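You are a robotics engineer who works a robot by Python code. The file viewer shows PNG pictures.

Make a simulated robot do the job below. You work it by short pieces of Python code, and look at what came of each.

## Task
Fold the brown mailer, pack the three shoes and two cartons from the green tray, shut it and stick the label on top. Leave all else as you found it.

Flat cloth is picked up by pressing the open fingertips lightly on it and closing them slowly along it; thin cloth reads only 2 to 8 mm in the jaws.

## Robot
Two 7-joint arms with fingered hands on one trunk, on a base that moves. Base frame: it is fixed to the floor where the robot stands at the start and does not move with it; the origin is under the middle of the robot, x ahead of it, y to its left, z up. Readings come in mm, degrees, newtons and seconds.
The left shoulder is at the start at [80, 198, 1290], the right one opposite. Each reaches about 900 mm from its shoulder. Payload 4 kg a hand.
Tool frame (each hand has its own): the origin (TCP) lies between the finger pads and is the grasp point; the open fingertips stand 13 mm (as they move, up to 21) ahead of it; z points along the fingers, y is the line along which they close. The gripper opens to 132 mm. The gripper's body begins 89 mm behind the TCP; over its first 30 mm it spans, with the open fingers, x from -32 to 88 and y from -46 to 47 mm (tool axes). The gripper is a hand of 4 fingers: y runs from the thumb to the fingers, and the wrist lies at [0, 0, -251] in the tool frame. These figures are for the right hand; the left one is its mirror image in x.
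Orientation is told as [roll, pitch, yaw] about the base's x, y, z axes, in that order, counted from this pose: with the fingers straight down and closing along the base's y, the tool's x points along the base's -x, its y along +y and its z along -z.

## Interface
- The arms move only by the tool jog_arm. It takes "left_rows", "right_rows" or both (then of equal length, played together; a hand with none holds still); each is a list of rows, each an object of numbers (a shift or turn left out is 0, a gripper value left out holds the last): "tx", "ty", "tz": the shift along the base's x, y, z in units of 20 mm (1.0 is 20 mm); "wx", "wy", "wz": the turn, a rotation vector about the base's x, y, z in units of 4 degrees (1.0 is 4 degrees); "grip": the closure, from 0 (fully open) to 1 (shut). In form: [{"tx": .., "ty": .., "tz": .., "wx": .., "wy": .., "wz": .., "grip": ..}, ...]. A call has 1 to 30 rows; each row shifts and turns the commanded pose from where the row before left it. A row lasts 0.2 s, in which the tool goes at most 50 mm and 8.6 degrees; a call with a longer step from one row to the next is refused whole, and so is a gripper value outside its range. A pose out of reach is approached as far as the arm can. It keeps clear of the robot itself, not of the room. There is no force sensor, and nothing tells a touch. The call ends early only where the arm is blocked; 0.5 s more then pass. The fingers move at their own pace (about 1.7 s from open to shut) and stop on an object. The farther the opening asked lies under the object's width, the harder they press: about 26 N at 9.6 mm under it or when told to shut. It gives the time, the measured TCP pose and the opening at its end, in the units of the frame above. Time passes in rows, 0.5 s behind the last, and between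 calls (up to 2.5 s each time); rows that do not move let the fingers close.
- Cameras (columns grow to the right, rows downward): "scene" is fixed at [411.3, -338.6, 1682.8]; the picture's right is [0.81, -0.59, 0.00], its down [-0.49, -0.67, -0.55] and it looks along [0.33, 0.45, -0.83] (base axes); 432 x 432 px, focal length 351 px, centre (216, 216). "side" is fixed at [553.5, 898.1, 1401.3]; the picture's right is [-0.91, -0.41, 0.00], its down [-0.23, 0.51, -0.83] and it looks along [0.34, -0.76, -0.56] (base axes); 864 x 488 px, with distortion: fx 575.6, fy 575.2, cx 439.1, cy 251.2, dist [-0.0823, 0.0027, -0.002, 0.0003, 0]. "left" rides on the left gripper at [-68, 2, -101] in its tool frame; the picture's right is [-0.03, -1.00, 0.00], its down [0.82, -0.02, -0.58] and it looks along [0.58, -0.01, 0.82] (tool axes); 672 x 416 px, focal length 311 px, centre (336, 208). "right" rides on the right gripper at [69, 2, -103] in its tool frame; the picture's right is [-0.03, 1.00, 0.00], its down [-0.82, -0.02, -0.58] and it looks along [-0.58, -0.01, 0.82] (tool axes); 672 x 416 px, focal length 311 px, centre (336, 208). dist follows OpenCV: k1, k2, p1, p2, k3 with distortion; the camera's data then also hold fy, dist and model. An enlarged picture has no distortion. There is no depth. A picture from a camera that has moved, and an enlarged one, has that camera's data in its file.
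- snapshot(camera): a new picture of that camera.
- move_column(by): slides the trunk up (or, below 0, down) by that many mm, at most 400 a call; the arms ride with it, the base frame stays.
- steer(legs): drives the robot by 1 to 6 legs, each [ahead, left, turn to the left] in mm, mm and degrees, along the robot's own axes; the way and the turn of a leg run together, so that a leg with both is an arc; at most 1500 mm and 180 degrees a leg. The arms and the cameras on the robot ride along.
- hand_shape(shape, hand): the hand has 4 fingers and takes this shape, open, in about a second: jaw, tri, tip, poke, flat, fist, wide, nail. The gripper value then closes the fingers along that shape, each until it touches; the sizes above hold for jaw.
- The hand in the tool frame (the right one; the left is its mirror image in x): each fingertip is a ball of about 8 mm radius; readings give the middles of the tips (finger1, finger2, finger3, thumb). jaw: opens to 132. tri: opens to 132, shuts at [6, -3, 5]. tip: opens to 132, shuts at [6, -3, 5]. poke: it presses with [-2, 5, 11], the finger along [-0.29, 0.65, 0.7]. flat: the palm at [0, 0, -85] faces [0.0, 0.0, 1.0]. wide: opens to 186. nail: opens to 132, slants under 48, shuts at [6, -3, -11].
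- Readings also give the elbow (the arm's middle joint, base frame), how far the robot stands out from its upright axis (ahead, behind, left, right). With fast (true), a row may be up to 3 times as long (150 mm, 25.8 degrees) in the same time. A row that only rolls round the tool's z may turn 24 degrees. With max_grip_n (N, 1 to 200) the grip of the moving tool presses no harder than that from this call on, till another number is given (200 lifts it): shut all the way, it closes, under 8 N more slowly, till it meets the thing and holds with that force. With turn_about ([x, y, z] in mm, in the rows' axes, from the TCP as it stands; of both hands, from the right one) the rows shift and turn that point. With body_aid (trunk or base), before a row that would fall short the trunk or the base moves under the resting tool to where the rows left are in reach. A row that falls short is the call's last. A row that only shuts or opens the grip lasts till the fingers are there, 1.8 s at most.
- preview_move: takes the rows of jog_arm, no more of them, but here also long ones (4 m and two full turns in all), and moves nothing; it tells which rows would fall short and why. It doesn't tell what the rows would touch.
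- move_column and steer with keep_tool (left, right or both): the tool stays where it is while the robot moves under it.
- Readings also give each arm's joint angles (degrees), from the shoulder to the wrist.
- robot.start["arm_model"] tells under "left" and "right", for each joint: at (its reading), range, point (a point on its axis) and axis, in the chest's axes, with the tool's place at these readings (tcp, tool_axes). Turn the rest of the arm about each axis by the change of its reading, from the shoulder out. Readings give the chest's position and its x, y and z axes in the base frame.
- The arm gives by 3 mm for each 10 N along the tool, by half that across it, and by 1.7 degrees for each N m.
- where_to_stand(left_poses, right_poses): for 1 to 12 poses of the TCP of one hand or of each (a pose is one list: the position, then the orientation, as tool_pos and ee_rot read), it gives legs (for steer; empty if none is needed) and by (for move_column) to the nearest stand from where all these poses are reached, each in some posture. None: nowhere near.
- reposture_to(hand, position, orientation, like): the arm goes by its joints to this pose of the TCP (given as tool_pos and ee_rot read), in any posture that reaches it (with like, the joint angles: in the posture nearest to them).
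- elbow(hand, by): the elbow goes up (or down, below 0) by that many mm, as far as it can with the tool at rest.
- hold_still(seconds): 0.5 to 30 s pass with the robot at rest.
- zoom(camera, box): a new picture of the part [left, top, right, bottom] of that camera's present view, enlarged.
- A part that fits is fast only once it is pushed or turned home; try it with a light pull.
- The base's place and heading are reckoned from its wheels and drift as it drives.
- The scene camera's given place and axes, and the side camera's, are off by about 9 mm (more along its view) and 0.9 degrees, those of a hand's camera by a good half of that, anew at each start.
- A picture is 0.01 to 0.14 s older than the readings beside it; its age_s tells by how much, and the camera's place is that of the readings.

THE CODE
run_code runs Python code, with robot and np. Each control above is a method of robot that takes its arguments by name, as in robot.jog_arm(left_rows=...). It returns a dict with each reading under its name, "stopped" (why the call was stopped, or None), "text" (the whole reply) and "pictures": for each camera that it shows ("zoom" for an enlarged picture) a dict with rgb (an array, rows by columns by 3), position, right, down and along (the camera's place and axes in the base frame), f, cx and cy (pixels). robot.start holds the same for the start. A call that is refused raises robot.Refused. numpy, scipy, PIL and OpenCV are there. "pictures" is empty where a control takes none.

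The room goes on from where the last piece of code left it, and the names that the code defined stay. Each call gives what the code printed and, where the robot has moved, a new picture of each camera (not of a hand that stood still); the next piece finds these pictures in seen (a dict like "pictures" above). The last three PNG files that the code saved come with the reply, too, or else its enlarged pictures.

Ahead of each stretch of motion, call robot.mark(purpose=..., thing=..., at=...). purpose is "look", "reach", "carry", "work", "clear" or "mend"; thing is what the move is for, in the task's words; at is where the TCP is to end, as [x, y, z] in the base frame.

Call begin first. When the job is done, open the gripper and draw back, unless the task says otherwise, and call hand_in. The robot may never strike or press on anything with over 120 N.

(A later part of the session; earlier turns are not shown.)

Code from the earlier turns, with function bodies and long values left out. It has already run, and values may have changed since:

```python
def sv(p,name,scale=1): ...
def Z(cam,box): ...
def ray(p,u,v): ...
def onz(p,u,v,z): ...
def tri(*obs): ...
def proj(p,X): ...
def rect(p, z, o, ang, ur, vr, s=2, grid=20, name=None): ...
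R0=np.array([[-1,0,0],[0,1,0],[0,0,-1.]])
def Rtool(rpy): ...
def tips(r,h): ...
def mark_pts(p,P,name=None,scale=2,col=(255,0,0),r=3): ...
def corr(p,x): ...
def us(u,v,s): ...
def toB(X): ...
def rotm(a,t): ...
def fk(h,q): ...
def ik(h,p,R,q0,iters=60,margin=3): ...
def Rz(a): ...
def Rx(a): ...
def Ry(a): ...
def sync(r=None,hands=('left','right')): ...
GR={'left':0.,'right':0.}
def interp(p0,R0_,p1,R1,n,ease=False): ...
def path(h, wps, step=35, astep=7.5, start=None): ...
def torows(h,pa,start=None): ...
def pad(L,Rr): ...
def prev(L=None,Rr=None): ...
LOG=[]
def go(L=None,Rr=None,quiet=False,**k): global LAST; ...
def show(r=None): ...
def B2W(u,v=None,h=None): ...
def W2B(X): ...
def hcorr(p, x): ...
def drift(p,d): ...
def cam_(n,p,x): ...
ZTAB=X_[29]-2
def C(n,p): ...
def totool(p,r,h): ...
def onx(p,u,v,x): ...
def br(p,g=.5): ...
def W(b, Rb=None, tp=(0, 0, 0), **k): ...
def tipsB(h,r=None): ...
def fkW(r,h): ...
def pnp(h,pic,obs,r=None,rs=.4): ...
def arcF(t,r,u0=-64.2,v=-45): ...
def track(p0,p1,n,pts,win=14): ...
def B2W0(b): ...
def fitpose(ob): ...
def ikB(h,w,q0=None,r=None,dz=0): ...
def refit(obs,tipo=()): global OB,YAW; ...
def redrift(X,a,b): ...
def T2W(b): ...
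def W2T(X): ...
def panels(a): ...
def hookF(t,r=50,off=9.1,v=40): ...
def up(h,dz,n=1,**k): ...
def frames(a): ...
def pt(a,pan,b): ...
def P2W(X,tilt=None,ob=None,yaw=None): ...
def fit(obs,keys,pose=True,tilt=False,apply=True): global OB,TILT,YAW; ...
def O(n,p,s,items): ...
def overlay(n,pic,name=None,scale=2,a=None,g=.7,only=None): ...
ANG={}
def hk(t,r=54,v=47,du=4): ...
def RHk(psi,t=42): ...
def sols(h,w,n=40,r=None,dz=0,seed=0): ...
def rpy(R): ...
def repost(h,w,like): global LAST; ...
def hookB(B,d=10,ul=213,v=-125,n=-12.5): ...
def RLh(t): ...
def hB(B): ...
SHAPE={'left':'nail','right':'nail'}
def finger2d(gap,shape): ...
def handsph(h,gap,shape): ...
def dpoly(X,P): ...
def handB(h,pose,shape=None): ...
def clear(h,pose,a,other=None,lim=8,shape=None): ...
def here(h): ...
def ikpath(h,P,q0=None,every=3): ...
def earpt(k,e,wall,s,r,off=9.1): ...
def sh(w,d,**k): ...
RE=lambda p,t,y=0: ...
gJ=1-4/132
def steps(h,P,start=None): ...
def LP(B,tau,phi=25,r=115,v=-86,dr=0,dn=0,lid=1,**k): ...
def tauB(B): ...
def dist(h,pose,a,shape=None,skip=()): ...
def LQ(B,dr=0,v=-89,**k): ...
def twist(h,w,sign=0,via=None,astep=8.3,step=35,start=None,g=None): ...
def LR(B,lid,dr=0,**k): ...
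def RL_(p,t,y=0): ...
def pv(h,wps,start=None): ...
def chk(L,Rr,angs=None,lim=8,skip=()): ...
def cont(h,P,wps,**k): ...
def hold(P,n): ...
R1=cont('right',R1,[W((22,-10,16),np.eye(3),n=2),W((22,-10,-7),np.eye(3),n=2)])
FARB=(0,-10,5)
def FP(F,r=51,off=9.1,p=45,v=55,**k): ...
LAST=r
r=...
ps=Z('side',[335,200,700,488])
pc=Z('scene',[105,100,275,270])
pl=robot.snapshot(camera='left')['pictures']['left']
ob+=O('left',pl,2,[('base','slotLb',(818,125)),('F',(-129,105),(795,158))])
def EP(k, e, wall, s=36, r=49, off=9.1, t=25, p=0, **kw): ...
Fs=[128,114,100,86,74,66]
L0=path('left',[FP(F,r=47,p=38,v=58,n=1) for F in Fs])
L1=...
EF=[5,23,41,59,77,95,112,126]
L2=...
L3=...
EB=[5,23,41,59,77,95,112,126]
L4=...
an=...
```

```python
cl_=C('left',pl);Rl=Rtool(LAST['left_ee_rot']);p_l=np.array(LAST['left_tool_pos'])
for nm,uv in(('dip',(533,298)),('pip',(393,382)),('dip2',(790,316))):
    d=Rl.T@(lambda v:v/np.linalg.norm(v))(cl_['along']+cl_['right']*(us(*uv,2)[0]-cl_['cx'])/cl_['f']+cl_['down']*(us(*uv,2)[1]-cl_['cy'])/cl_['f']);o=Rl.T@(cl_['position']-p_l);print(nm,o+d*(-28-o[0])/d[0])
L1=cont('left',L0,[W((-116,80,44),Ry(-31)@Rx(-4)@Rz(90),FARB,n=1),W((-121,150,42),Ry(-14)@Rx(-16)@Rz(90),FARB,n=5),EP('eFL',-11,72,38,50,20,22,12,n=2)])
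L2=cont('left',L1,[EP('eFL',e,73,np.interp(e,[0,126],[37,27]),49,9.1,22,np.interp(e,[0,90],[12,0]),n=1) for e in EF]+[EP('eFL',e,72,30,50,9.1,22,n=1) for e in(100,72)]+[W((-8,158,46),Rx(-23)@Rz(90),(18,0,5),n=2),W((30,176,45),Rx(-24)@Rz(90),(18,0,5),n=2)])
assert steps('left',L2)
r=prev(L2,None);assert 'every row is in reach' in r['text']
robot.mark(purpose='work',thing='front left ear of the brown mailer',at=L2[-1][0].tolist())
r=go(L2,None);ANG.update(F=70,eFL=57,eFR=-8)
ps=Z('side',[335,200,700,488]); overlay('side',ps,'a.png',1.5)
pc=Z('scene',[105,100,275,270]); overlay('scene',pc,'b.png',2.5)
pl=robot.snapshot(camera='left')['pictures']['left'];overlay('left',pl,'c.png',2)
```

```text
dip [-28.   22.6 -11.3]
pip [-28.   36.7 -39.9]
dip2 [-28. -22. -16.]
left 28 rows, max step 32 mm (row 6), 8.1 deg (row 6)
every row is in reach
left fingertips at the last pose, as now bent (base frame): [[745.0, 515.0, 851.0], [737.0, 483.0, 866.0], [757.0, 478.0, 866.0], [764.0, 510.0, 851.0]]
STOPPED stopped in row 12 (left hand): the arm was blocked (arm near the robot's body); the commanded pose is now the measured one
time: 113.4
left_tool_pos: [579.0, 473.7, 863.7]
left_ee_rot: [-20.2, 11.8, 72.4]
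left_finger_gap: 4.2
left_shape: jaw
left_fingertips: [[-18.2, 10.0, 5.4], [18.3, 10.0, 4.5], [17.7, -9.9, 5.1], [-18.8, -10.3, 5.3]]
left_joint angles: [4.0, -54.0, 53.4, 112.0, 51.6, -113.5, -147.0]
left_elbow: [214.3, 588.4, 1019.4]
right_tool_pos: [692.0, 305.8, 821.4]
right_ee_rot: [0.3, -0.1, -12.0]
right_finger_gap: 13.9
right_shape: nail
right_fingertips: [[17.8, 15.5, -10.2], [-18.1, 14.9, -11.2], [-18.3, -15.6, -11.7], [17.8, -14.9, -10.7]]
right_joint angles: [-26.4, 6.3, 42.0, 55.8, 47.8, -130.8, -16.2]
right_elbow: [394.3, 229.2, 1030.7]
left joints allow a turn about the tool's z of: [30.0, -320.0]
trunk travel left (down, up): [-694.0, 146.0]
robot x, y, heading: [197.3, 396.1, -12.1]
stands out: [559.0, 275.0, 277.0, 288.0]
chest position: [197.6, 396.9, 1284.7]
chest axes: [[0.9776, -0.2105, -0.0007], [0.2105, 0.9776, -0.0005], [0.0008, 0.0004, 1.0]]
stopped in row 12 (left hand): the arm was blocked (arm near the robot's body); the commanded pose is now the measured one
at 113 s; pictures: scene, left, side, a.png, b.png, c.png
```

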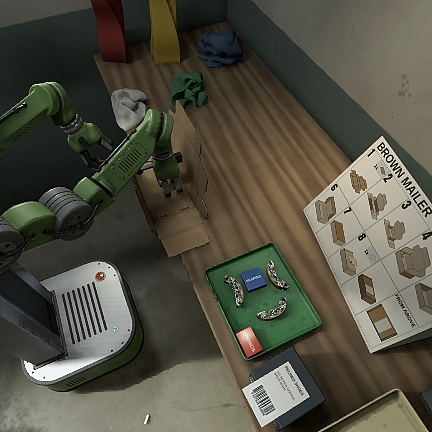

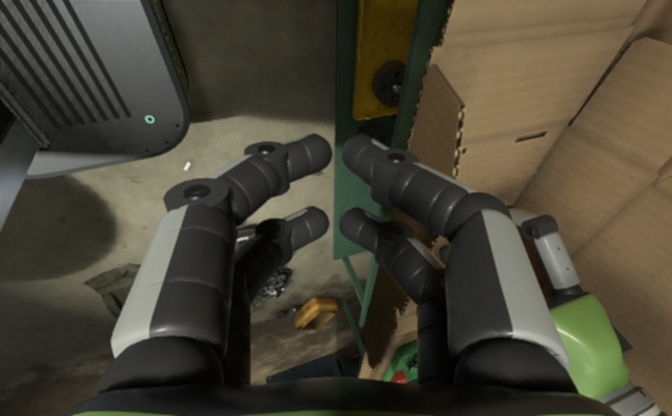

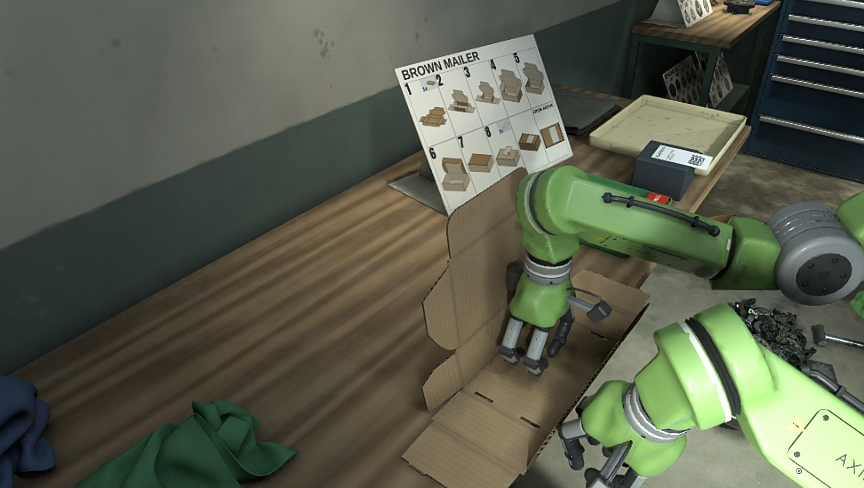

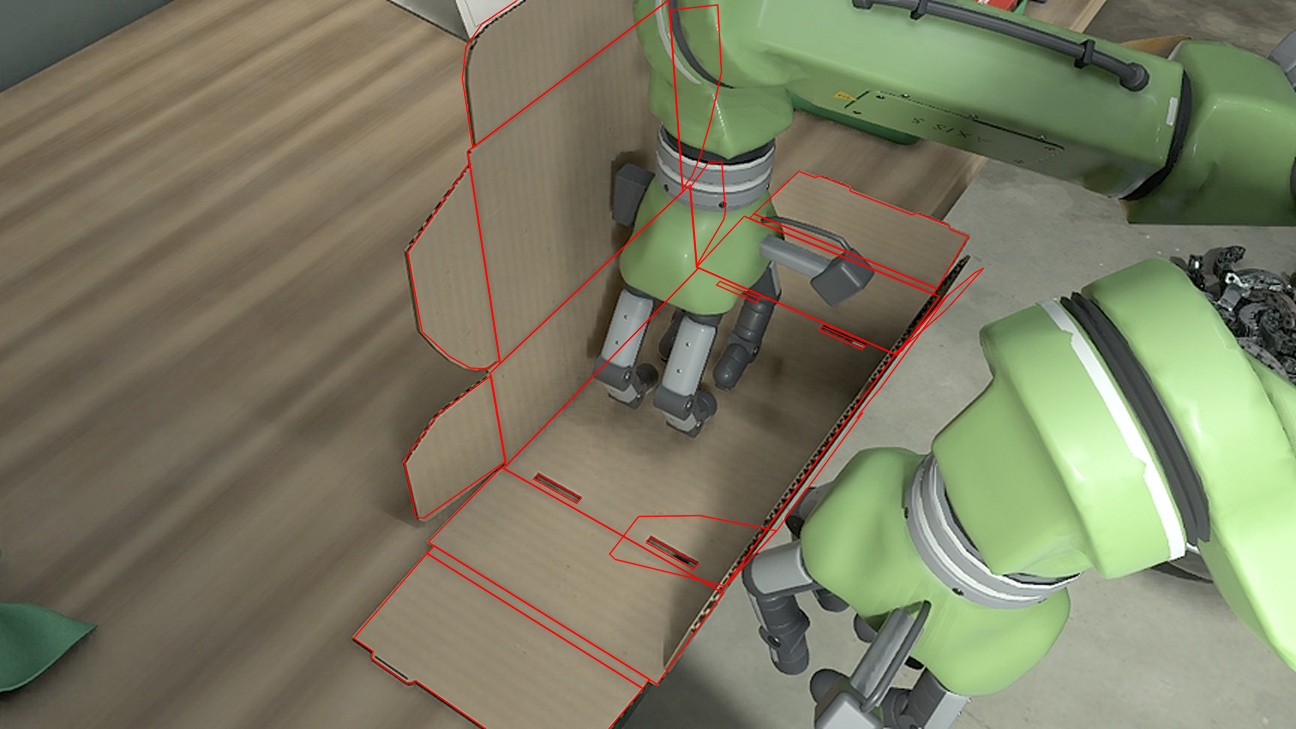

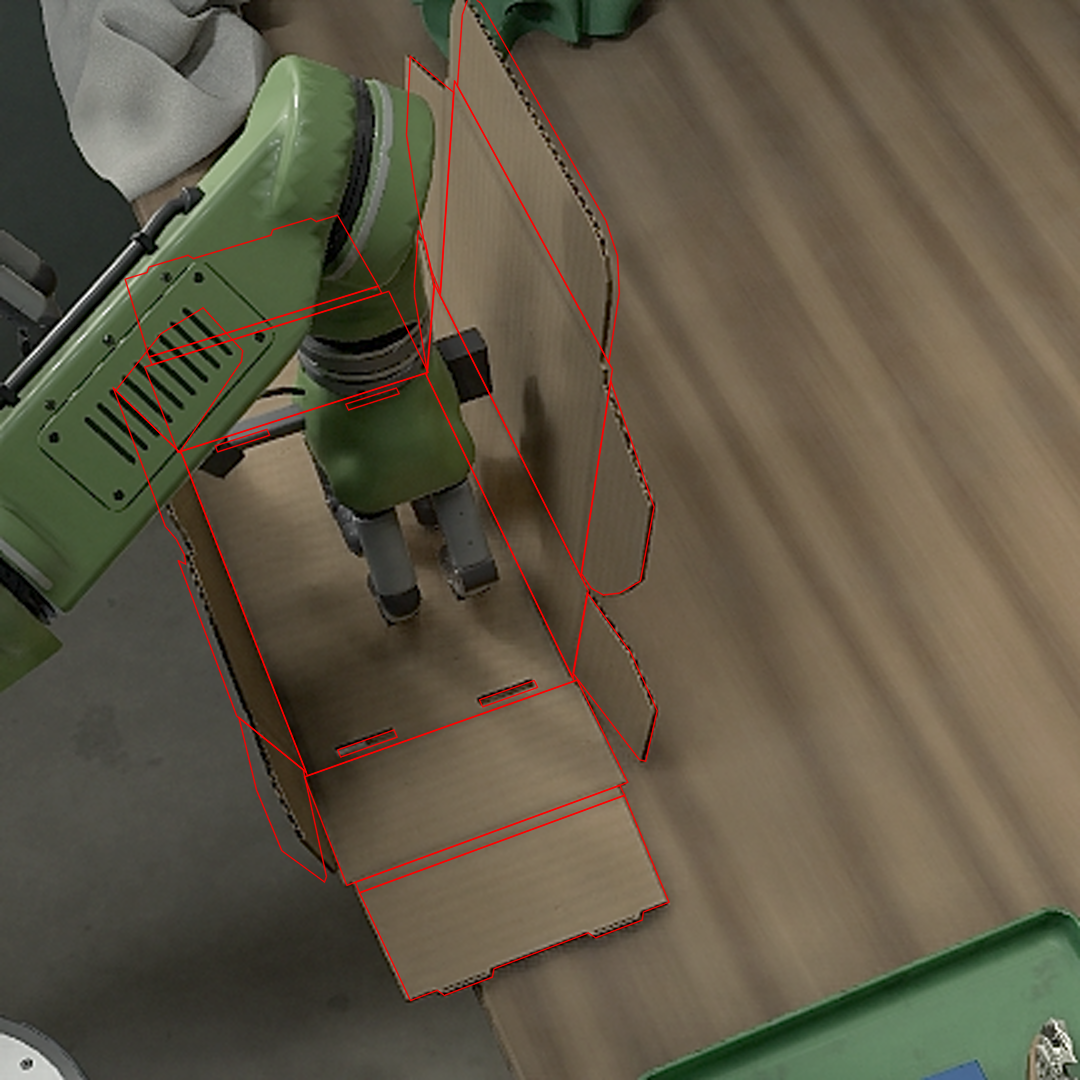

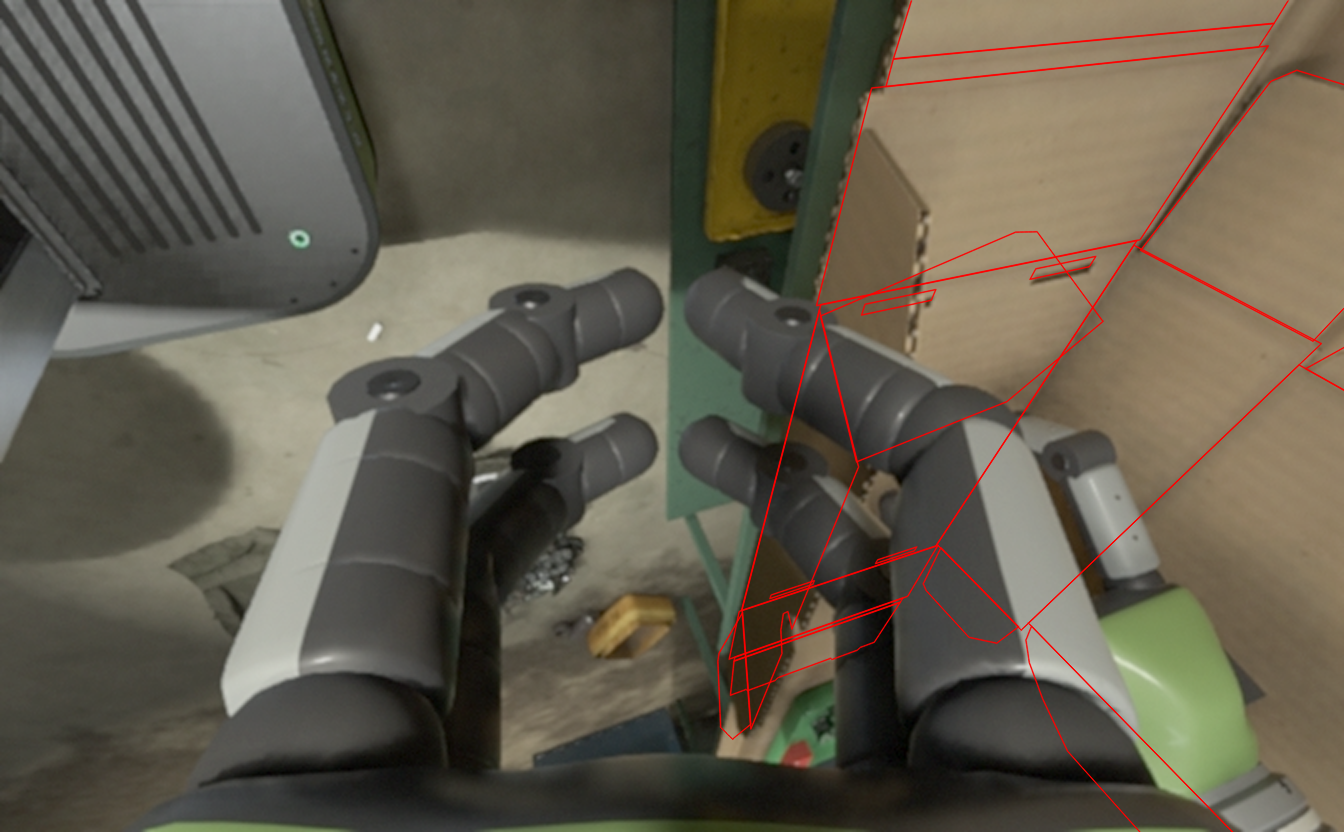

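```python
ob=O('scene',pc,2.5,[('eFR',(-68.5,-162),(334,870)),('eFR','earRf',(297,832))])+O('side',ps,1.5,[('eFR','earRf',(968,257))])+O('left',pl,2,[('eFL','earLf',(926,214))])
ANG.update(F=78,eFL=0,eFR=0);fit(ob,['F','eFL','eFR'],pose=False)
def finger2d(gap,shape):
    s=np.clip((60-gap)/12,0,1) if shape=='nail' else 0
    by=gap/2+8;ball=np.array([by,5-16*s]);sj=np.clip((100-gap)/96,0,1);dj=np.array([by+12*sj,-17+3.5*sj]);dip=dj*(1-s)+s*np.array([by+20,-19]);m=np.array([33.,-97]);L1,L2=56,33
    d=np.linalg.norm(dip-m);e=(dip-m)/d;a=min((L1**2-L2**2+d*d)/(2*d),L1);hh=np.sqrt(max(L1**2-a*a,0));pip=m+a*e+hh*np.array([e[1],-e[0]])
    return ball,dip,pip,m
print(finger2d(4,'jaw'),finger2d(2,'nail'))
robot.mark(purpose='reach',thing='front left ear of the brown mailer',at=EP('eFL',0,78,38,50,20,22,12)['p'].tolist())
r=robot.elbow(hand='left',by=35);LAST=r;print(r['stopped'],r['left_elbow'],r['left_joint angles']);show()
```

```text
T [37.   2.9] yaw-T -1.0 tilt [-0.  0.  0.] {'F': 78.0, 'eFL': -5.3, 'eFR': -4.7}
res [0.8 3.6 0.6 2.9]
(array([10.,  5.]), array([ 22. , -13.5]), array([ 39.6, -41.4]), array([ 33., -97.])) (array([  9., -11.]), array([ 29., -19.]), array([ 50.7, -43.9]), array([ 33., -97.]))
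None [217.0, 589.1, 1018.1] [4.0, -54.3, 53.5, 111.6, 51.1, -112.6, -147.6]
left B [-133.9  129.7   43.7] err [ 0.1 -0.1 -0.2] aerr 0.0 gap 4.2 q [4, -54, 54, 112, 51, -113, -148]
right B [16.1 -6.7  1.4] err [-1.4  2.1  8.4] aerr 0.5 gap 13.8 q [-26, 6, 42, 56, 47, -130, -17]
t 114.1 chest z 1287.8
at 114 s; pictures: scene, side
```

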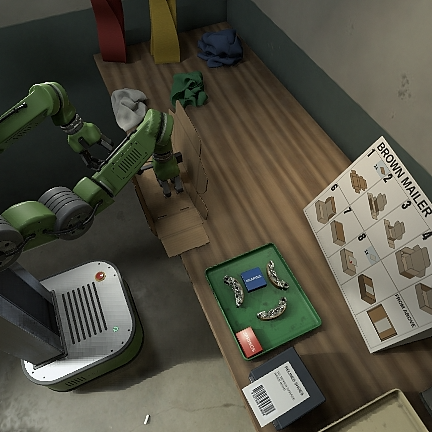

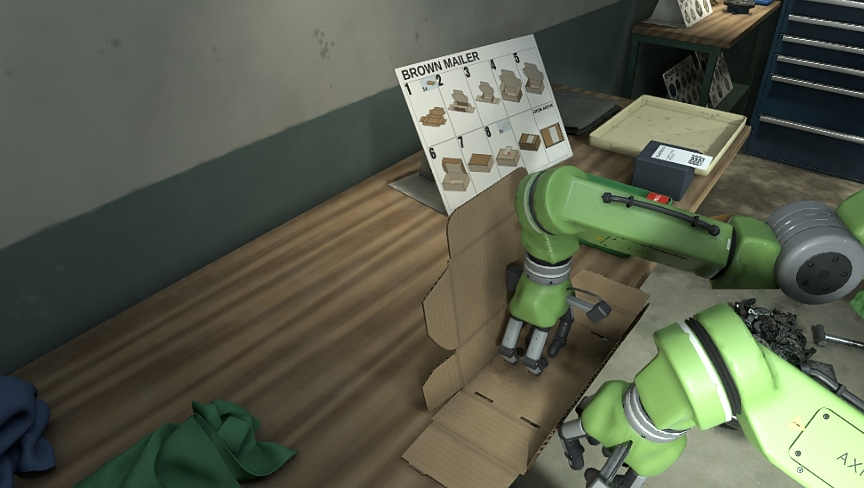

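```python
def toC(x,r=None):
    r=r or LAST;return np.array(r['chest axes'])@(np.array(x)-np.array(r['chest position']))
SHO={'left':np.array([80,198,0.]),'right':np.array([80,-198,0.])}
for h in('left','right'):
    e=toC(LAST[h+'_elbow']);w=toC(np.array(LAST[h+'_tool_pos'])-251*Rtool(LAST[h+'_ee_rot'])[:,2]);print(h,e,w,np.linalg.norm(e-SHO[h]),np.linalg.norm(w-e))
def elb(h,q,dz=0,Lu=285,Lf=350):
    w=toC(q[0]-251*q[1][:,2])-[0,0,dz];s=SHO[h];d=np.linalg.norm(w-s);e=(w-s)/d;a=(Lu*Lu-Lf*Lf+d*d)/(2*d);n=np.array([0,0,-1.]);n-=e*(n@e);n/=np.linalg.norm(n)
    return (s+a*e+np.sqrt(max(Lu*Lu-a*a,0))*n).round().astype(int).tolist()
for r_ in LOG[-14:]:
    e=toC(r_['left_elbow'],r_);print(e,elb('left',(np.array(r_['left_tool_pos']),Rtool(r_['left_ee_rot']))),r_['stopped'] is not None)
L1=path('left',[W((-116,140,42),Ry(-3)@Rx(-14)@Rz(90),FARB,n=2),EP('eFL',-5,78,38,50,22,18,0,n=2)])
L2=cont('left',L1,[EP('eFL',e,79,np.interp(e,[0,126],[36,28]),49,9.1,np.interp(e,[0,60],[18,22]),0,n=1) for e in EF]+[EP('eFL',e,78,30,50,9.1,22,n=1) for e in(100,72)]+[W((-8,158,46),Rx(-23)@Rz(90),(18,0,5),n=2),W((30,176,45),Rx(-24)@Rz(90),(18,0,5),n=2)])
print([elb('left',q) for q in L2]);steps('left',L2)
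chk(L2,None,[{}]*4+[dict(eFL=e) for e in EF+[100,72,57]])
```

```text
left [ -21.3  192.3 -269.6] [ 275.2  211.7 -193.3] 288.07906592575944 306.7960915788784
right [ 229.1 -122.2 -251.4] [ 502.7   13.8 -215. ] 301.9470306201579 307.7388680682714
[   9.3  245.4 -288.9] [-25, 272, -254] False
[   9.3  247.6 -289.7] [-26, 274, -254] False
[ 201.2  151.5 -250.6] [165, 164, -270] False
[ 203.3  149.4 -249.7] [165, 165, -270] False
[ 182.   155.1 -264.1] [142, 171, -277] False
[ 176.7  154.  -261.9] [143, 171, -277] False
[ 180.3  157.9 -265.5] [144, 171, -277] False
[ 180.5  156.8 -257.3] [143, 171, -277] False
[  55.4  195.1 -258.2] [23, 196, -279] True
[  93.8  200.9 -250.3] [62, 196, -284] False
[  95.3  200.3 -252.1] [63, 196, -284] False
[ -17.1  276.8 -271.2] [-51, 311, -226] False
[  24.3  227.9 -289.5] [-20, 255, -260] False
[ -23.8  190.9 -265.2] [-71, 187, -242] True
[[-25, 188, -265], [21, 192, -279], [38, 190, -282], [55, 192, -284], [78, 197, -285], [93, 201, -285], [106, 204, -284], [116, 205, -283], [126, 206, -281], [135, 205, -280], [139, 203, -279], [135, 201, -280], [137, 204, -279], [123, 206, -282], [140, 211, -278], [156, 216, -274], [175, 222, -268], [193, 228, -260]]
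left 18 rows, max step 29 mm (row 13), 8.4 deg (row 0)
2 ['L eFL:mid-o 4']
3 ['L eFL:dip-o -4']
4 ['L eFL:dist-o -9']
5 ['L eFL:dist-o -7']
6 ['L eFL:dip-o -7']
7 ['L eFL:dip-o -2']
8 ['L eFL:ball-o -0']
9 ['L eFL:ball+o 0']
10 ['L eFL:ball+o 0']
11 ['L eFL:dip+o -0', 'L HAND:ball-o/pip+c 19']
12 ['L eFL:ball+o -0']
13 ['L eFL:ball-o 0']
14 ['L eFL:ball+o 1']
at 114 s; pictures: none, as the robot has not moved
```

```python
elb.__defaults__=(0,293,307)
t=robot.preview_move(right_rows=[{'tx':0}])['text'];print(t)
import re
zs=np.array(eval(re.search(r'\[\[.*\]\]',t).group(0)))[:,2].mean();print('commanded tip height',zs-ZTAB)
Rr=None
if zs-ZTAB>8:
    sync(LAST,['right']);Rr=path('right',[up('right',-8,n=2)])
r=prev(L2,Rr);assert 'every row is in reach' in r['text']
robot.mark(purpose='work',thing='front left ear of the brown mailer',at=L2[-1][0].tolist())
r=go(L2,Rr);ANG.update(eFL=57)
ps=Z('side',[335,200,700,488]); overlay('side',ps,'a.png',1.5)
pc=Z('scene',[105,100,275,270]); overlay('scene',pc,'b.png',2.5)
pl=robot.snapshot(camera='left')['pictures']['left'];overlay('left',pl,'c.png',2)
```

```text
every row is in reach
right fingertips at the last pose, as now bent (base frame): [[678.0, 322.0, 831.0], [713.0, 315.0, 831.0], [707.0, 285.0, 831.0], [671.0, 293.0, 829.0]]
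commanded tip height 10.66579552037183
every row is in reach
left fingertips at the last pose, as now bent (base frame): [[747.0, 513.0, 851.0], [739.0, 481.0, 865.0], [759.0, 477.0, 865.0], [767.0, 509.0, 850.0]]
right fingertips at the last pose, as now bent (base frame): [[678.0, 322.0, 823.0], [713.0, 315.0, 823.0], [707.0, 285.0, 823.0], [671.0, 293.0, 821.0]]
STOPPED stopped in row 3 (left hand): the arm was blocked (arm near the robot's body); the commanded pose is now the measured one
time: 115.6
left_tool_pos: [585.6, 478.1, 864.2]
left_ee_rot: [-8.7, 13.6, 74.6]
left_finger_gap: 4.2
left_shape: jaw
left_fingertips: [[-18.2, 10.0, 5.4], [18.2, 11.2, 4.4], [17.7, -9.9, 5.1], [-18.8, -10.3, 5.3]]
left_joint angles: [5.7, -48.7, 64.1, 97.7, 64.9, -133.9, -133.3]
left_elbow: [267.7, 578.2, 1020.1]
right_tool_pos: [694.2, 305.5, 821.0]
right_ee_rot: [0.2, -0.5, -12.0]
right_finger_gap: 13.6
right_shape: nail
right_fingertips: [[18.7, 13.2, -11.1], [-18.1, 14.9, -11.2], [-17.7, -15.4, -10.9], [18.6, -15.1, -11.8]]
right_joint angles: [-26.5, 5.8, 43.4, 54.5, 46.7, -129.5, -17.1]
right_elbow: [395.6, 229.0, 1036.2]
left joints allow a turn about the tool's z of: [60.0, -310.0]
right joints allow a turn about the tool's z of: [200.0, -160.0]
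trunk travel left (down, up): [-694.0, 146.0]
robot x, y, heading: [197.4, 396.1, -12.1]
stands out: [559.0, 275.0, 286.0, 288.0]
chest position: [195.4, 397.3, 1284.2]
chest axes: [[0.9776, -0.2105, -0.0009], [0.2105, 0.9776, -0.0006], [0.0011, 0.0004, 1.0]]
stopped in row 3 (left hand): the arm was blocked (arm near the robot's body); the commanded pose is now the measured one
at 116 s; pictures: scene, left, side, a.png, b.png, c.png
```

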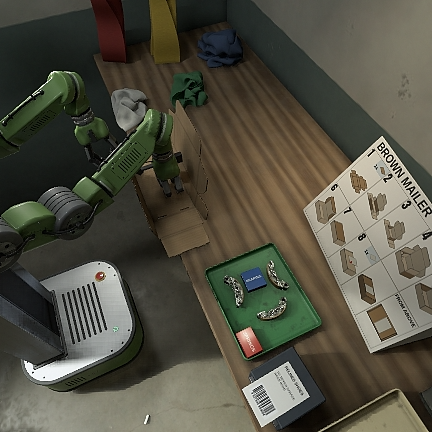

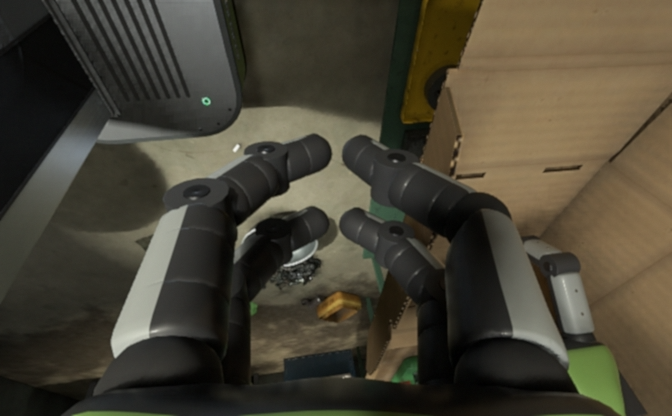

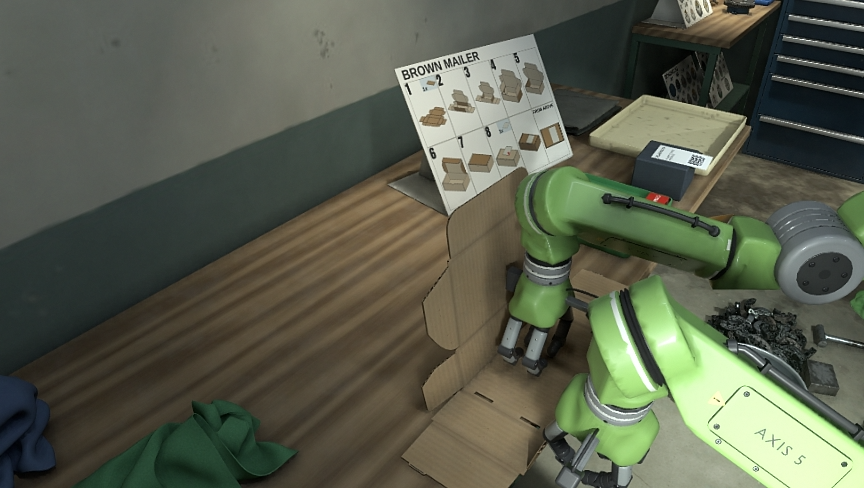

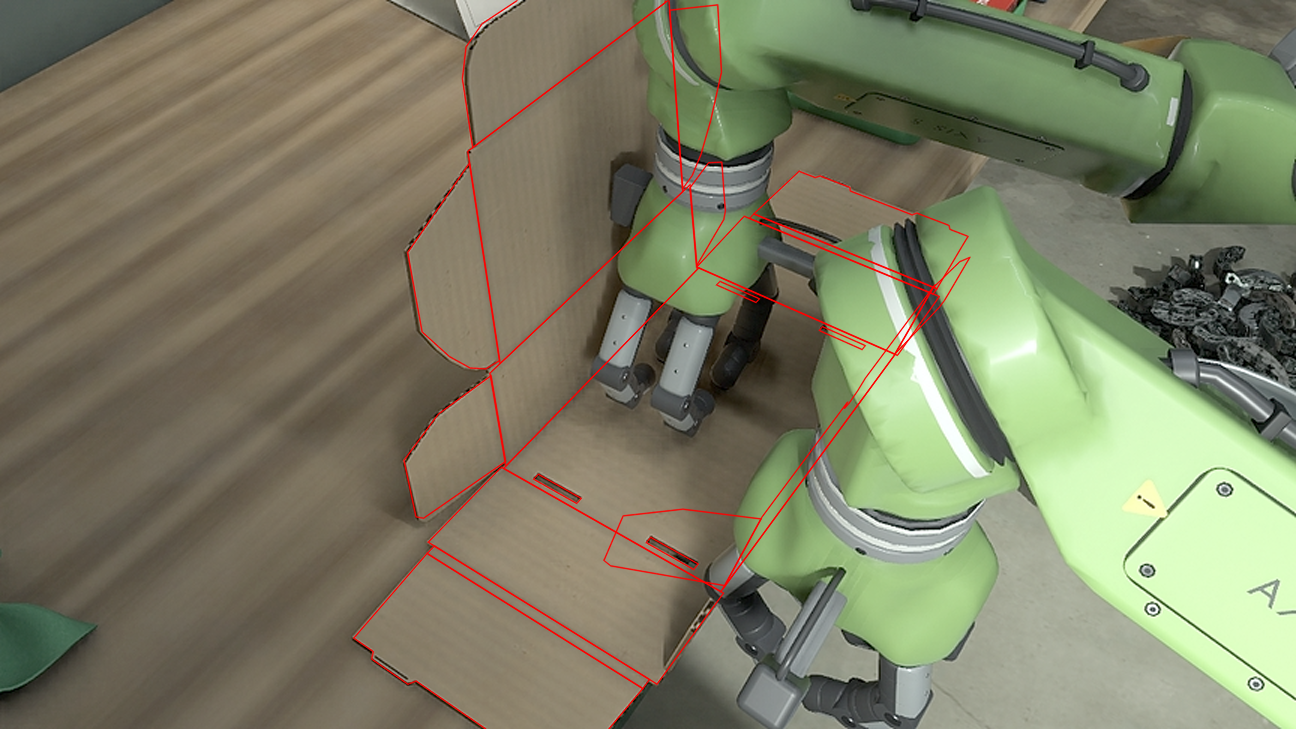

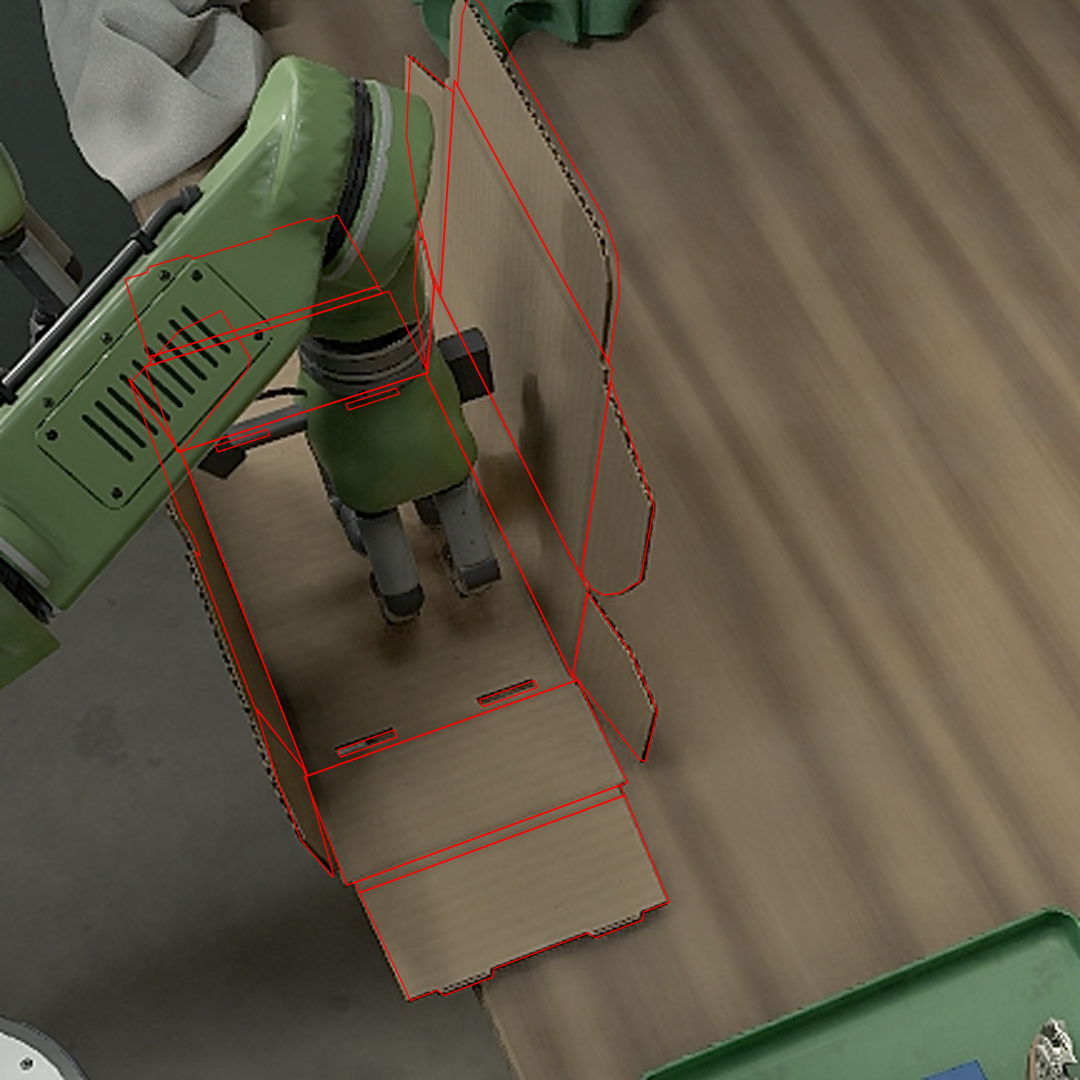

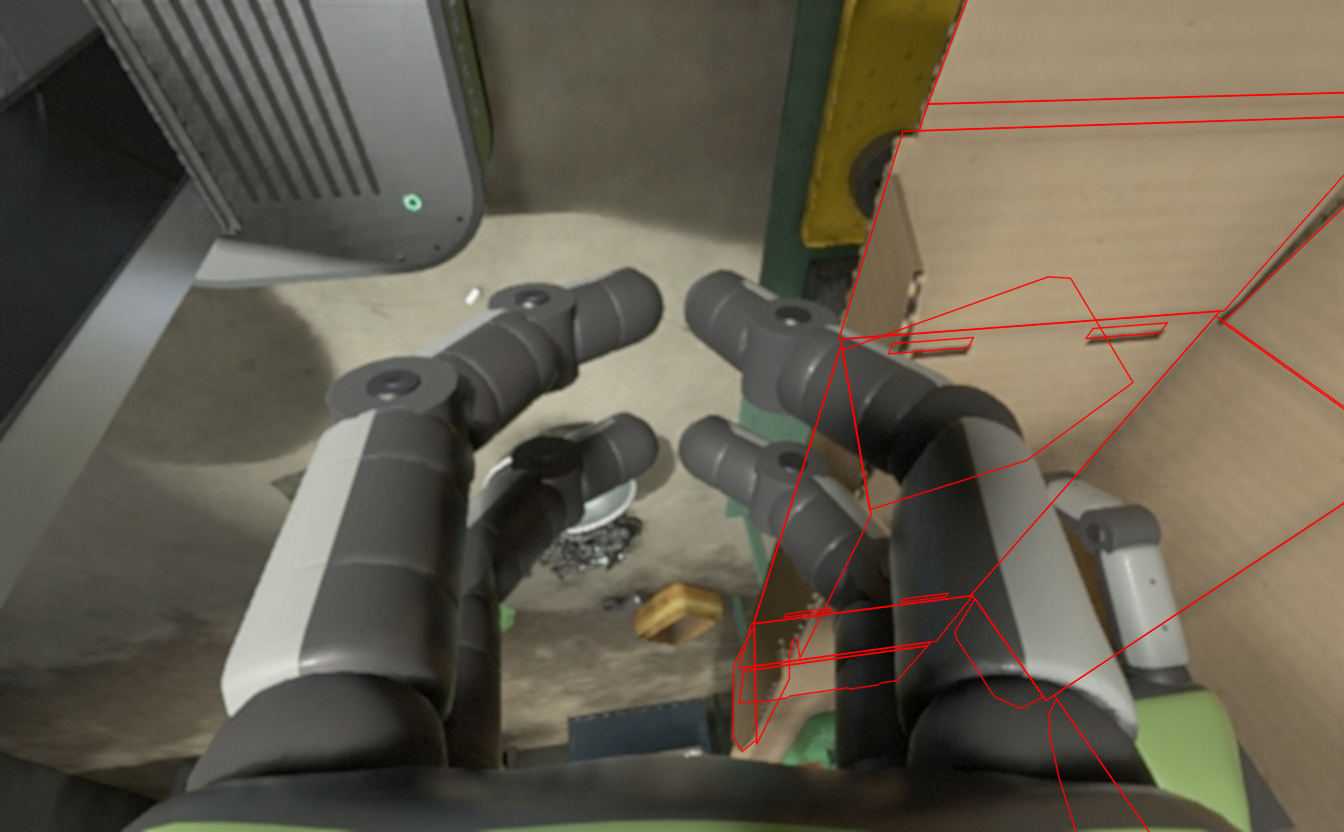

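```python
ANG.update(eFL=-5)
L1=path('left',[W((-116,128,42),Ry(-3)@Rx(-5)@Rz(90),FARB,n=0 or 2),EP('eFL',-5,78,34,50,24,1,0,n=3)])
L2=cont('left',L1,[EP('eFL',e,79,np.interp(e,[0,126],[33,28]),49,np.interp(e,[0,60],[14,9.1]),np.interp(e,[23,112],[2,22]),0,n=1) for e in EF]+[EP('eFL',e,78,30,50,9.1,22,n=1) for e in(100,72)]+[W((-8,158,46),Rx(-23)@Rz(90),(18,0,5),n=2),W((30,176,45),Rx(-24)@Rz(90),(18,0,5),n=2)])
print(elb('left',here('left')),[elb('left',q) for q in L2]);assert steps('left',L2)
chk(L2,None,[{}]*5+[dict(eFL=e) for e in EF+[100,72,57]])
Rr=path('right',[up('right',-8.5,n=2)])
r=prev(L2,Rr);assert 'every row is in reach' in r['text']
robot.mark(purpose='work',thing='front left ear of the brown mailer',at=L2[-1][0].tolist())
r=go(L2,Rr);ANG.update(eFL=57)
ps=Z('side',[335,200,700,488]); overlay('side',ps,'a.png',1.5)
pc=Z('scene',[105,100,275,270]); overlay('scene',pc,'b.png',2.5)
pl=robot.snapshot(camera='left')['pictures']['left'];overlay('left',pl,'c.png',2)
```

```text
[46, 195, -291] [[60, 198, -292], [75, 198, -293], [82, 198, -293], [90, 198, -293], [98, 198, -292], [118, 199, -291], [135, 199, -288], [150, 202, -284], [162, 204, -281], [173, 205, -278], [181, 206, -275], [185, 206, -273], [181, 203, -275], [183, 209, -274], [170, 214, -278], [185, 220, -273], [200, 227, -266], [218, 233, -256], [235, 240, -245]]
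left 19 rows, max step 29 mm (row 14), 5.1 deg (row 1)
2 ['L eFL:mid-o 6']
3 ['L eFL:mid-o -2']
4 ['L eFL:mid-o -5']
5 ['L eFL:dip-o -8']
6 ['L eFL:dip-o -8']
7 ['L eFL:dip-o -9']
8 ['L eFL:dip-o -6']
9 ['L eFL:dist-o -0']
10 ['L eFL:ball+o 0']
11 ['L eFL:ball+o 0']
12 ['L eFL:dip+o -0', 'L HAND:ball-o/pip+c 19']
13 ['L eFL:ball+o -0']
14 ['L eFL:ball-o 0']
15 ['L eFL:ball+o 1']
every row is in reach
left fingertips at the last pose, as now bent (base frame): [[746.0, 514.0, 851.0], [737.0, 483.0, 865.0], [758.0, 478.0, 865.0], [766.0, 511.0, 850.0]]
right fingertips at the last pose, as now bent (base frame): [[679.0, 321.0, 822.0], [714.0, 315.0, 822.0], [708.0, 285.0, 822.0], [672.0, 293.0, 821.0]]
left B [ 27.7 194.4  43.4] err [-2.3  0.5  1.1] aerr 0.2 gap 3.4 q [15, -2, 60, 46, 79, -141, -135]
right B [19.6 -7.  -1.7] err [ 1.6 -1.1  5.6] aerr 0.3 gap 13.3 q [-26, 6, 43, 54, 46, -129, -18]
t 119.9 chest z 1284.3
at 120 s; pictures: scene, left, side, a.png, b.png, c.png
```

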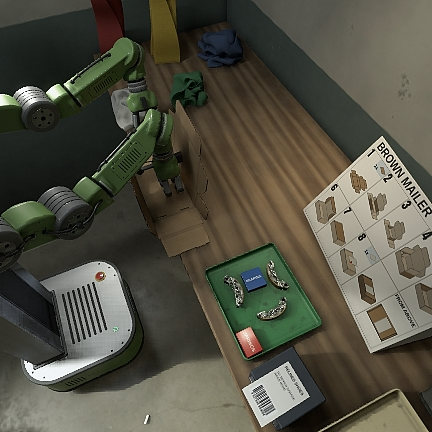

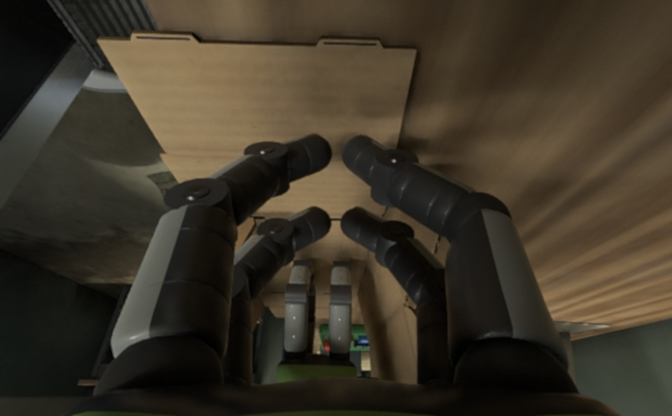

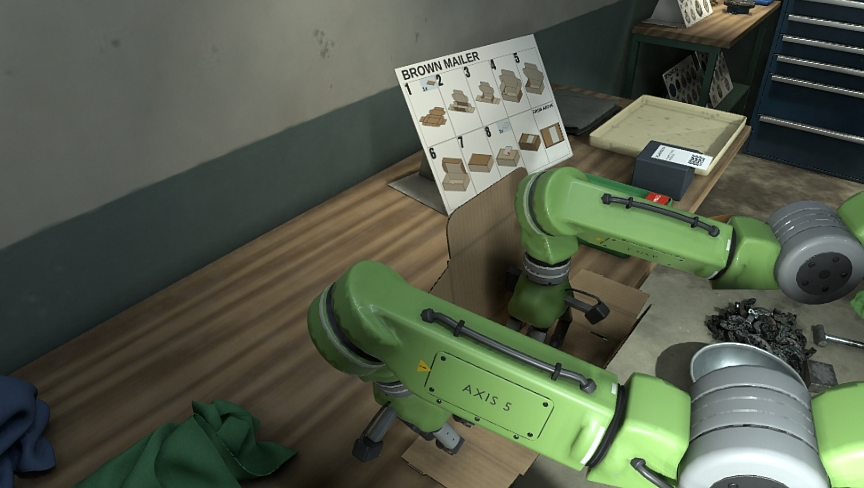

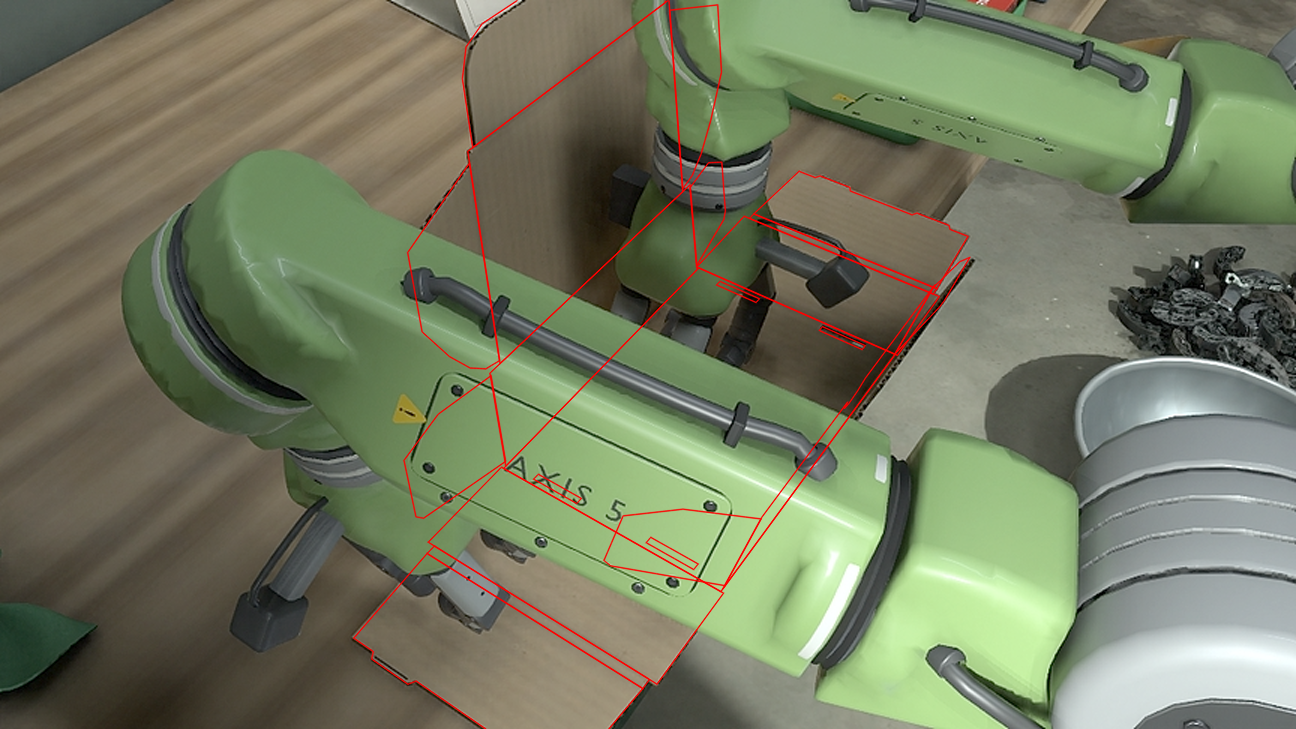

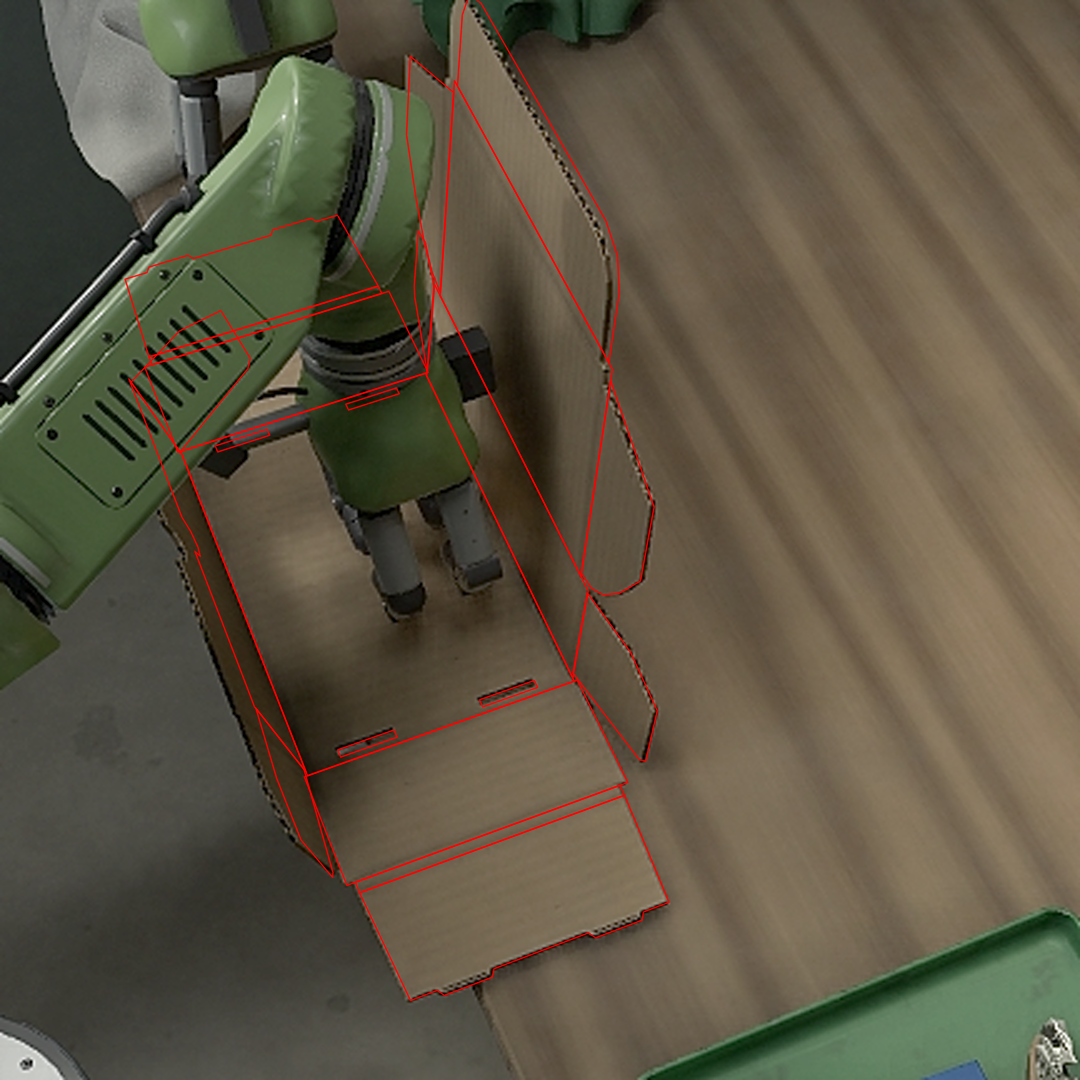

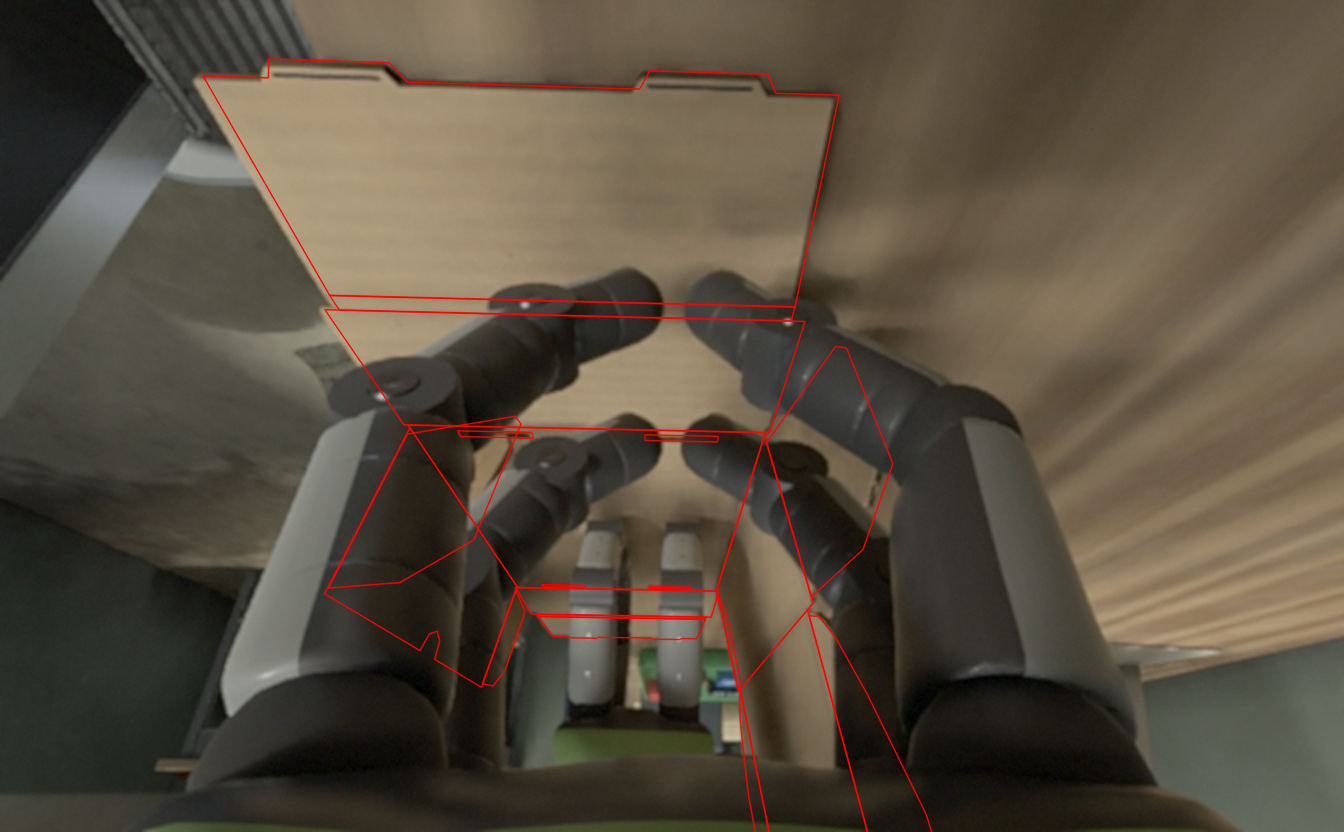

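```python
ob=O('side',ps,1.5,[('eFR','earRf',(973,260))])+O('scene',pc,2.5,[('eFR','earRf',(289,833))]);fit(ob,['F'],pose=False)
ANG.update(eFL=62)
L3=path('left',[W((70,186,42),Rx(-23)@Rz(90),(18,0,5),n=2),W((108,180,38),Rx(-22)@Rz(90),(18,0,5),n=2),EP('eBL',-12,79,34,50,22,22,n=1)])
seq=[(5,33,48,14),(23,32,46,13),(41,30,43,12),(59,27,40,10),(76,24,37,9.1),(93,22,37,9.1),(109,20,43,9.1),(124,20,50,9.1),(112,22,54,9.1),(90,25,55,9.1),(66,28,54,9.1)]
L4=cont('left',L3,[EP('eBL',e,80,s,r_,o,22,n=1) for e,s,r_,o in seq]+[W((15,170,48),Rx(-18)@Rz(90),(18,0,5),n=2)])
assert steps('left',L4)
chk(L4,None,[{}]*5+[dict(eBL=s[0],B=80) for s in seq]+[dict(eBL=58)],lim=6)
r=prev(L4,None);assert 'every row is in reach' in r['text']
robot.mark(purpose='work',thing='back left ear of the brown mailer',at=L4[-1][0].tolist())
r=go(L4,None);ANG.update(eBL=58)
ps=Z('side',[335,200,700,488]); overlay('side',ps,'a.png',1.5)
pc=Z('scene',[105,100,275,270]); overlay('scene',pc,'b.png',2.5)
pl=robot.snapshot(camera='left')['pictures']['left'];overlay('left',pl,'c.png',2)
```

```text
T [37.   2.9] yaw-T -1.0 tilt [-0.  0.  0.] {'F': 73.6}
res [0.4 5. ]
left 18 rows, max step 33 mm (row 4), 2.0 deg (row 16)
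4 ['L eBL:dip+o -5']
5 ['L eBL:dip+o -10']
6 ['L eBL:dip+o -9']
7 ['L eBL:dip+o -5']
8 ['L eBL:dip+o -2', 'L dL:prox-o 6']
9 ['L eBL:ball+o -0', 'L dL:prox-o -1']
10 ['L eBL:ball-o -0', 'L dL:prox-o 0', 'L SL:ball+c 6']
11 ['L eFL:mid+c 4', 'L eBL:ball-o -0', 'L SL:ball+c 5']
12 ['L eFL:pip+c -10', 'L eBL:dip-o -1', 'L SL:ball+c 5', 'L HAND:ball-o/pip+o 20']
13 ['L eFL:mid+c -7', 'L eBL:ball-o -0']
14 ['L eFL:mid+o 4', 'L eBL:ball-o -0']
15 ['L eBL:dist+o -0']
every row is in reach
left fingertips at the last pose, as now bent (base frame): [[731.0, 514.0, 858.0], [724.0, 480.0, 869.0], [742.0, 475.0, 868.0], [751.0, 510.0, 857.0]]
left B [ 12.2 189.4  49. ] err [-2.5  1.4  1.8] aerr 0.3 gap 3.8 q [12, -9, 64, 51, 75, -143, -132]
right B [20.3 -7.  -2.2] err [ 2.3 -1.3  5.1] aerr 0.2 gap 11.7 q [-26, 6, 43, 55, 46, -128, -18]
t 124.0 chest z 1284.3
at 124 s; pictures: scene, left, side, a.png, b.png, c.png
```

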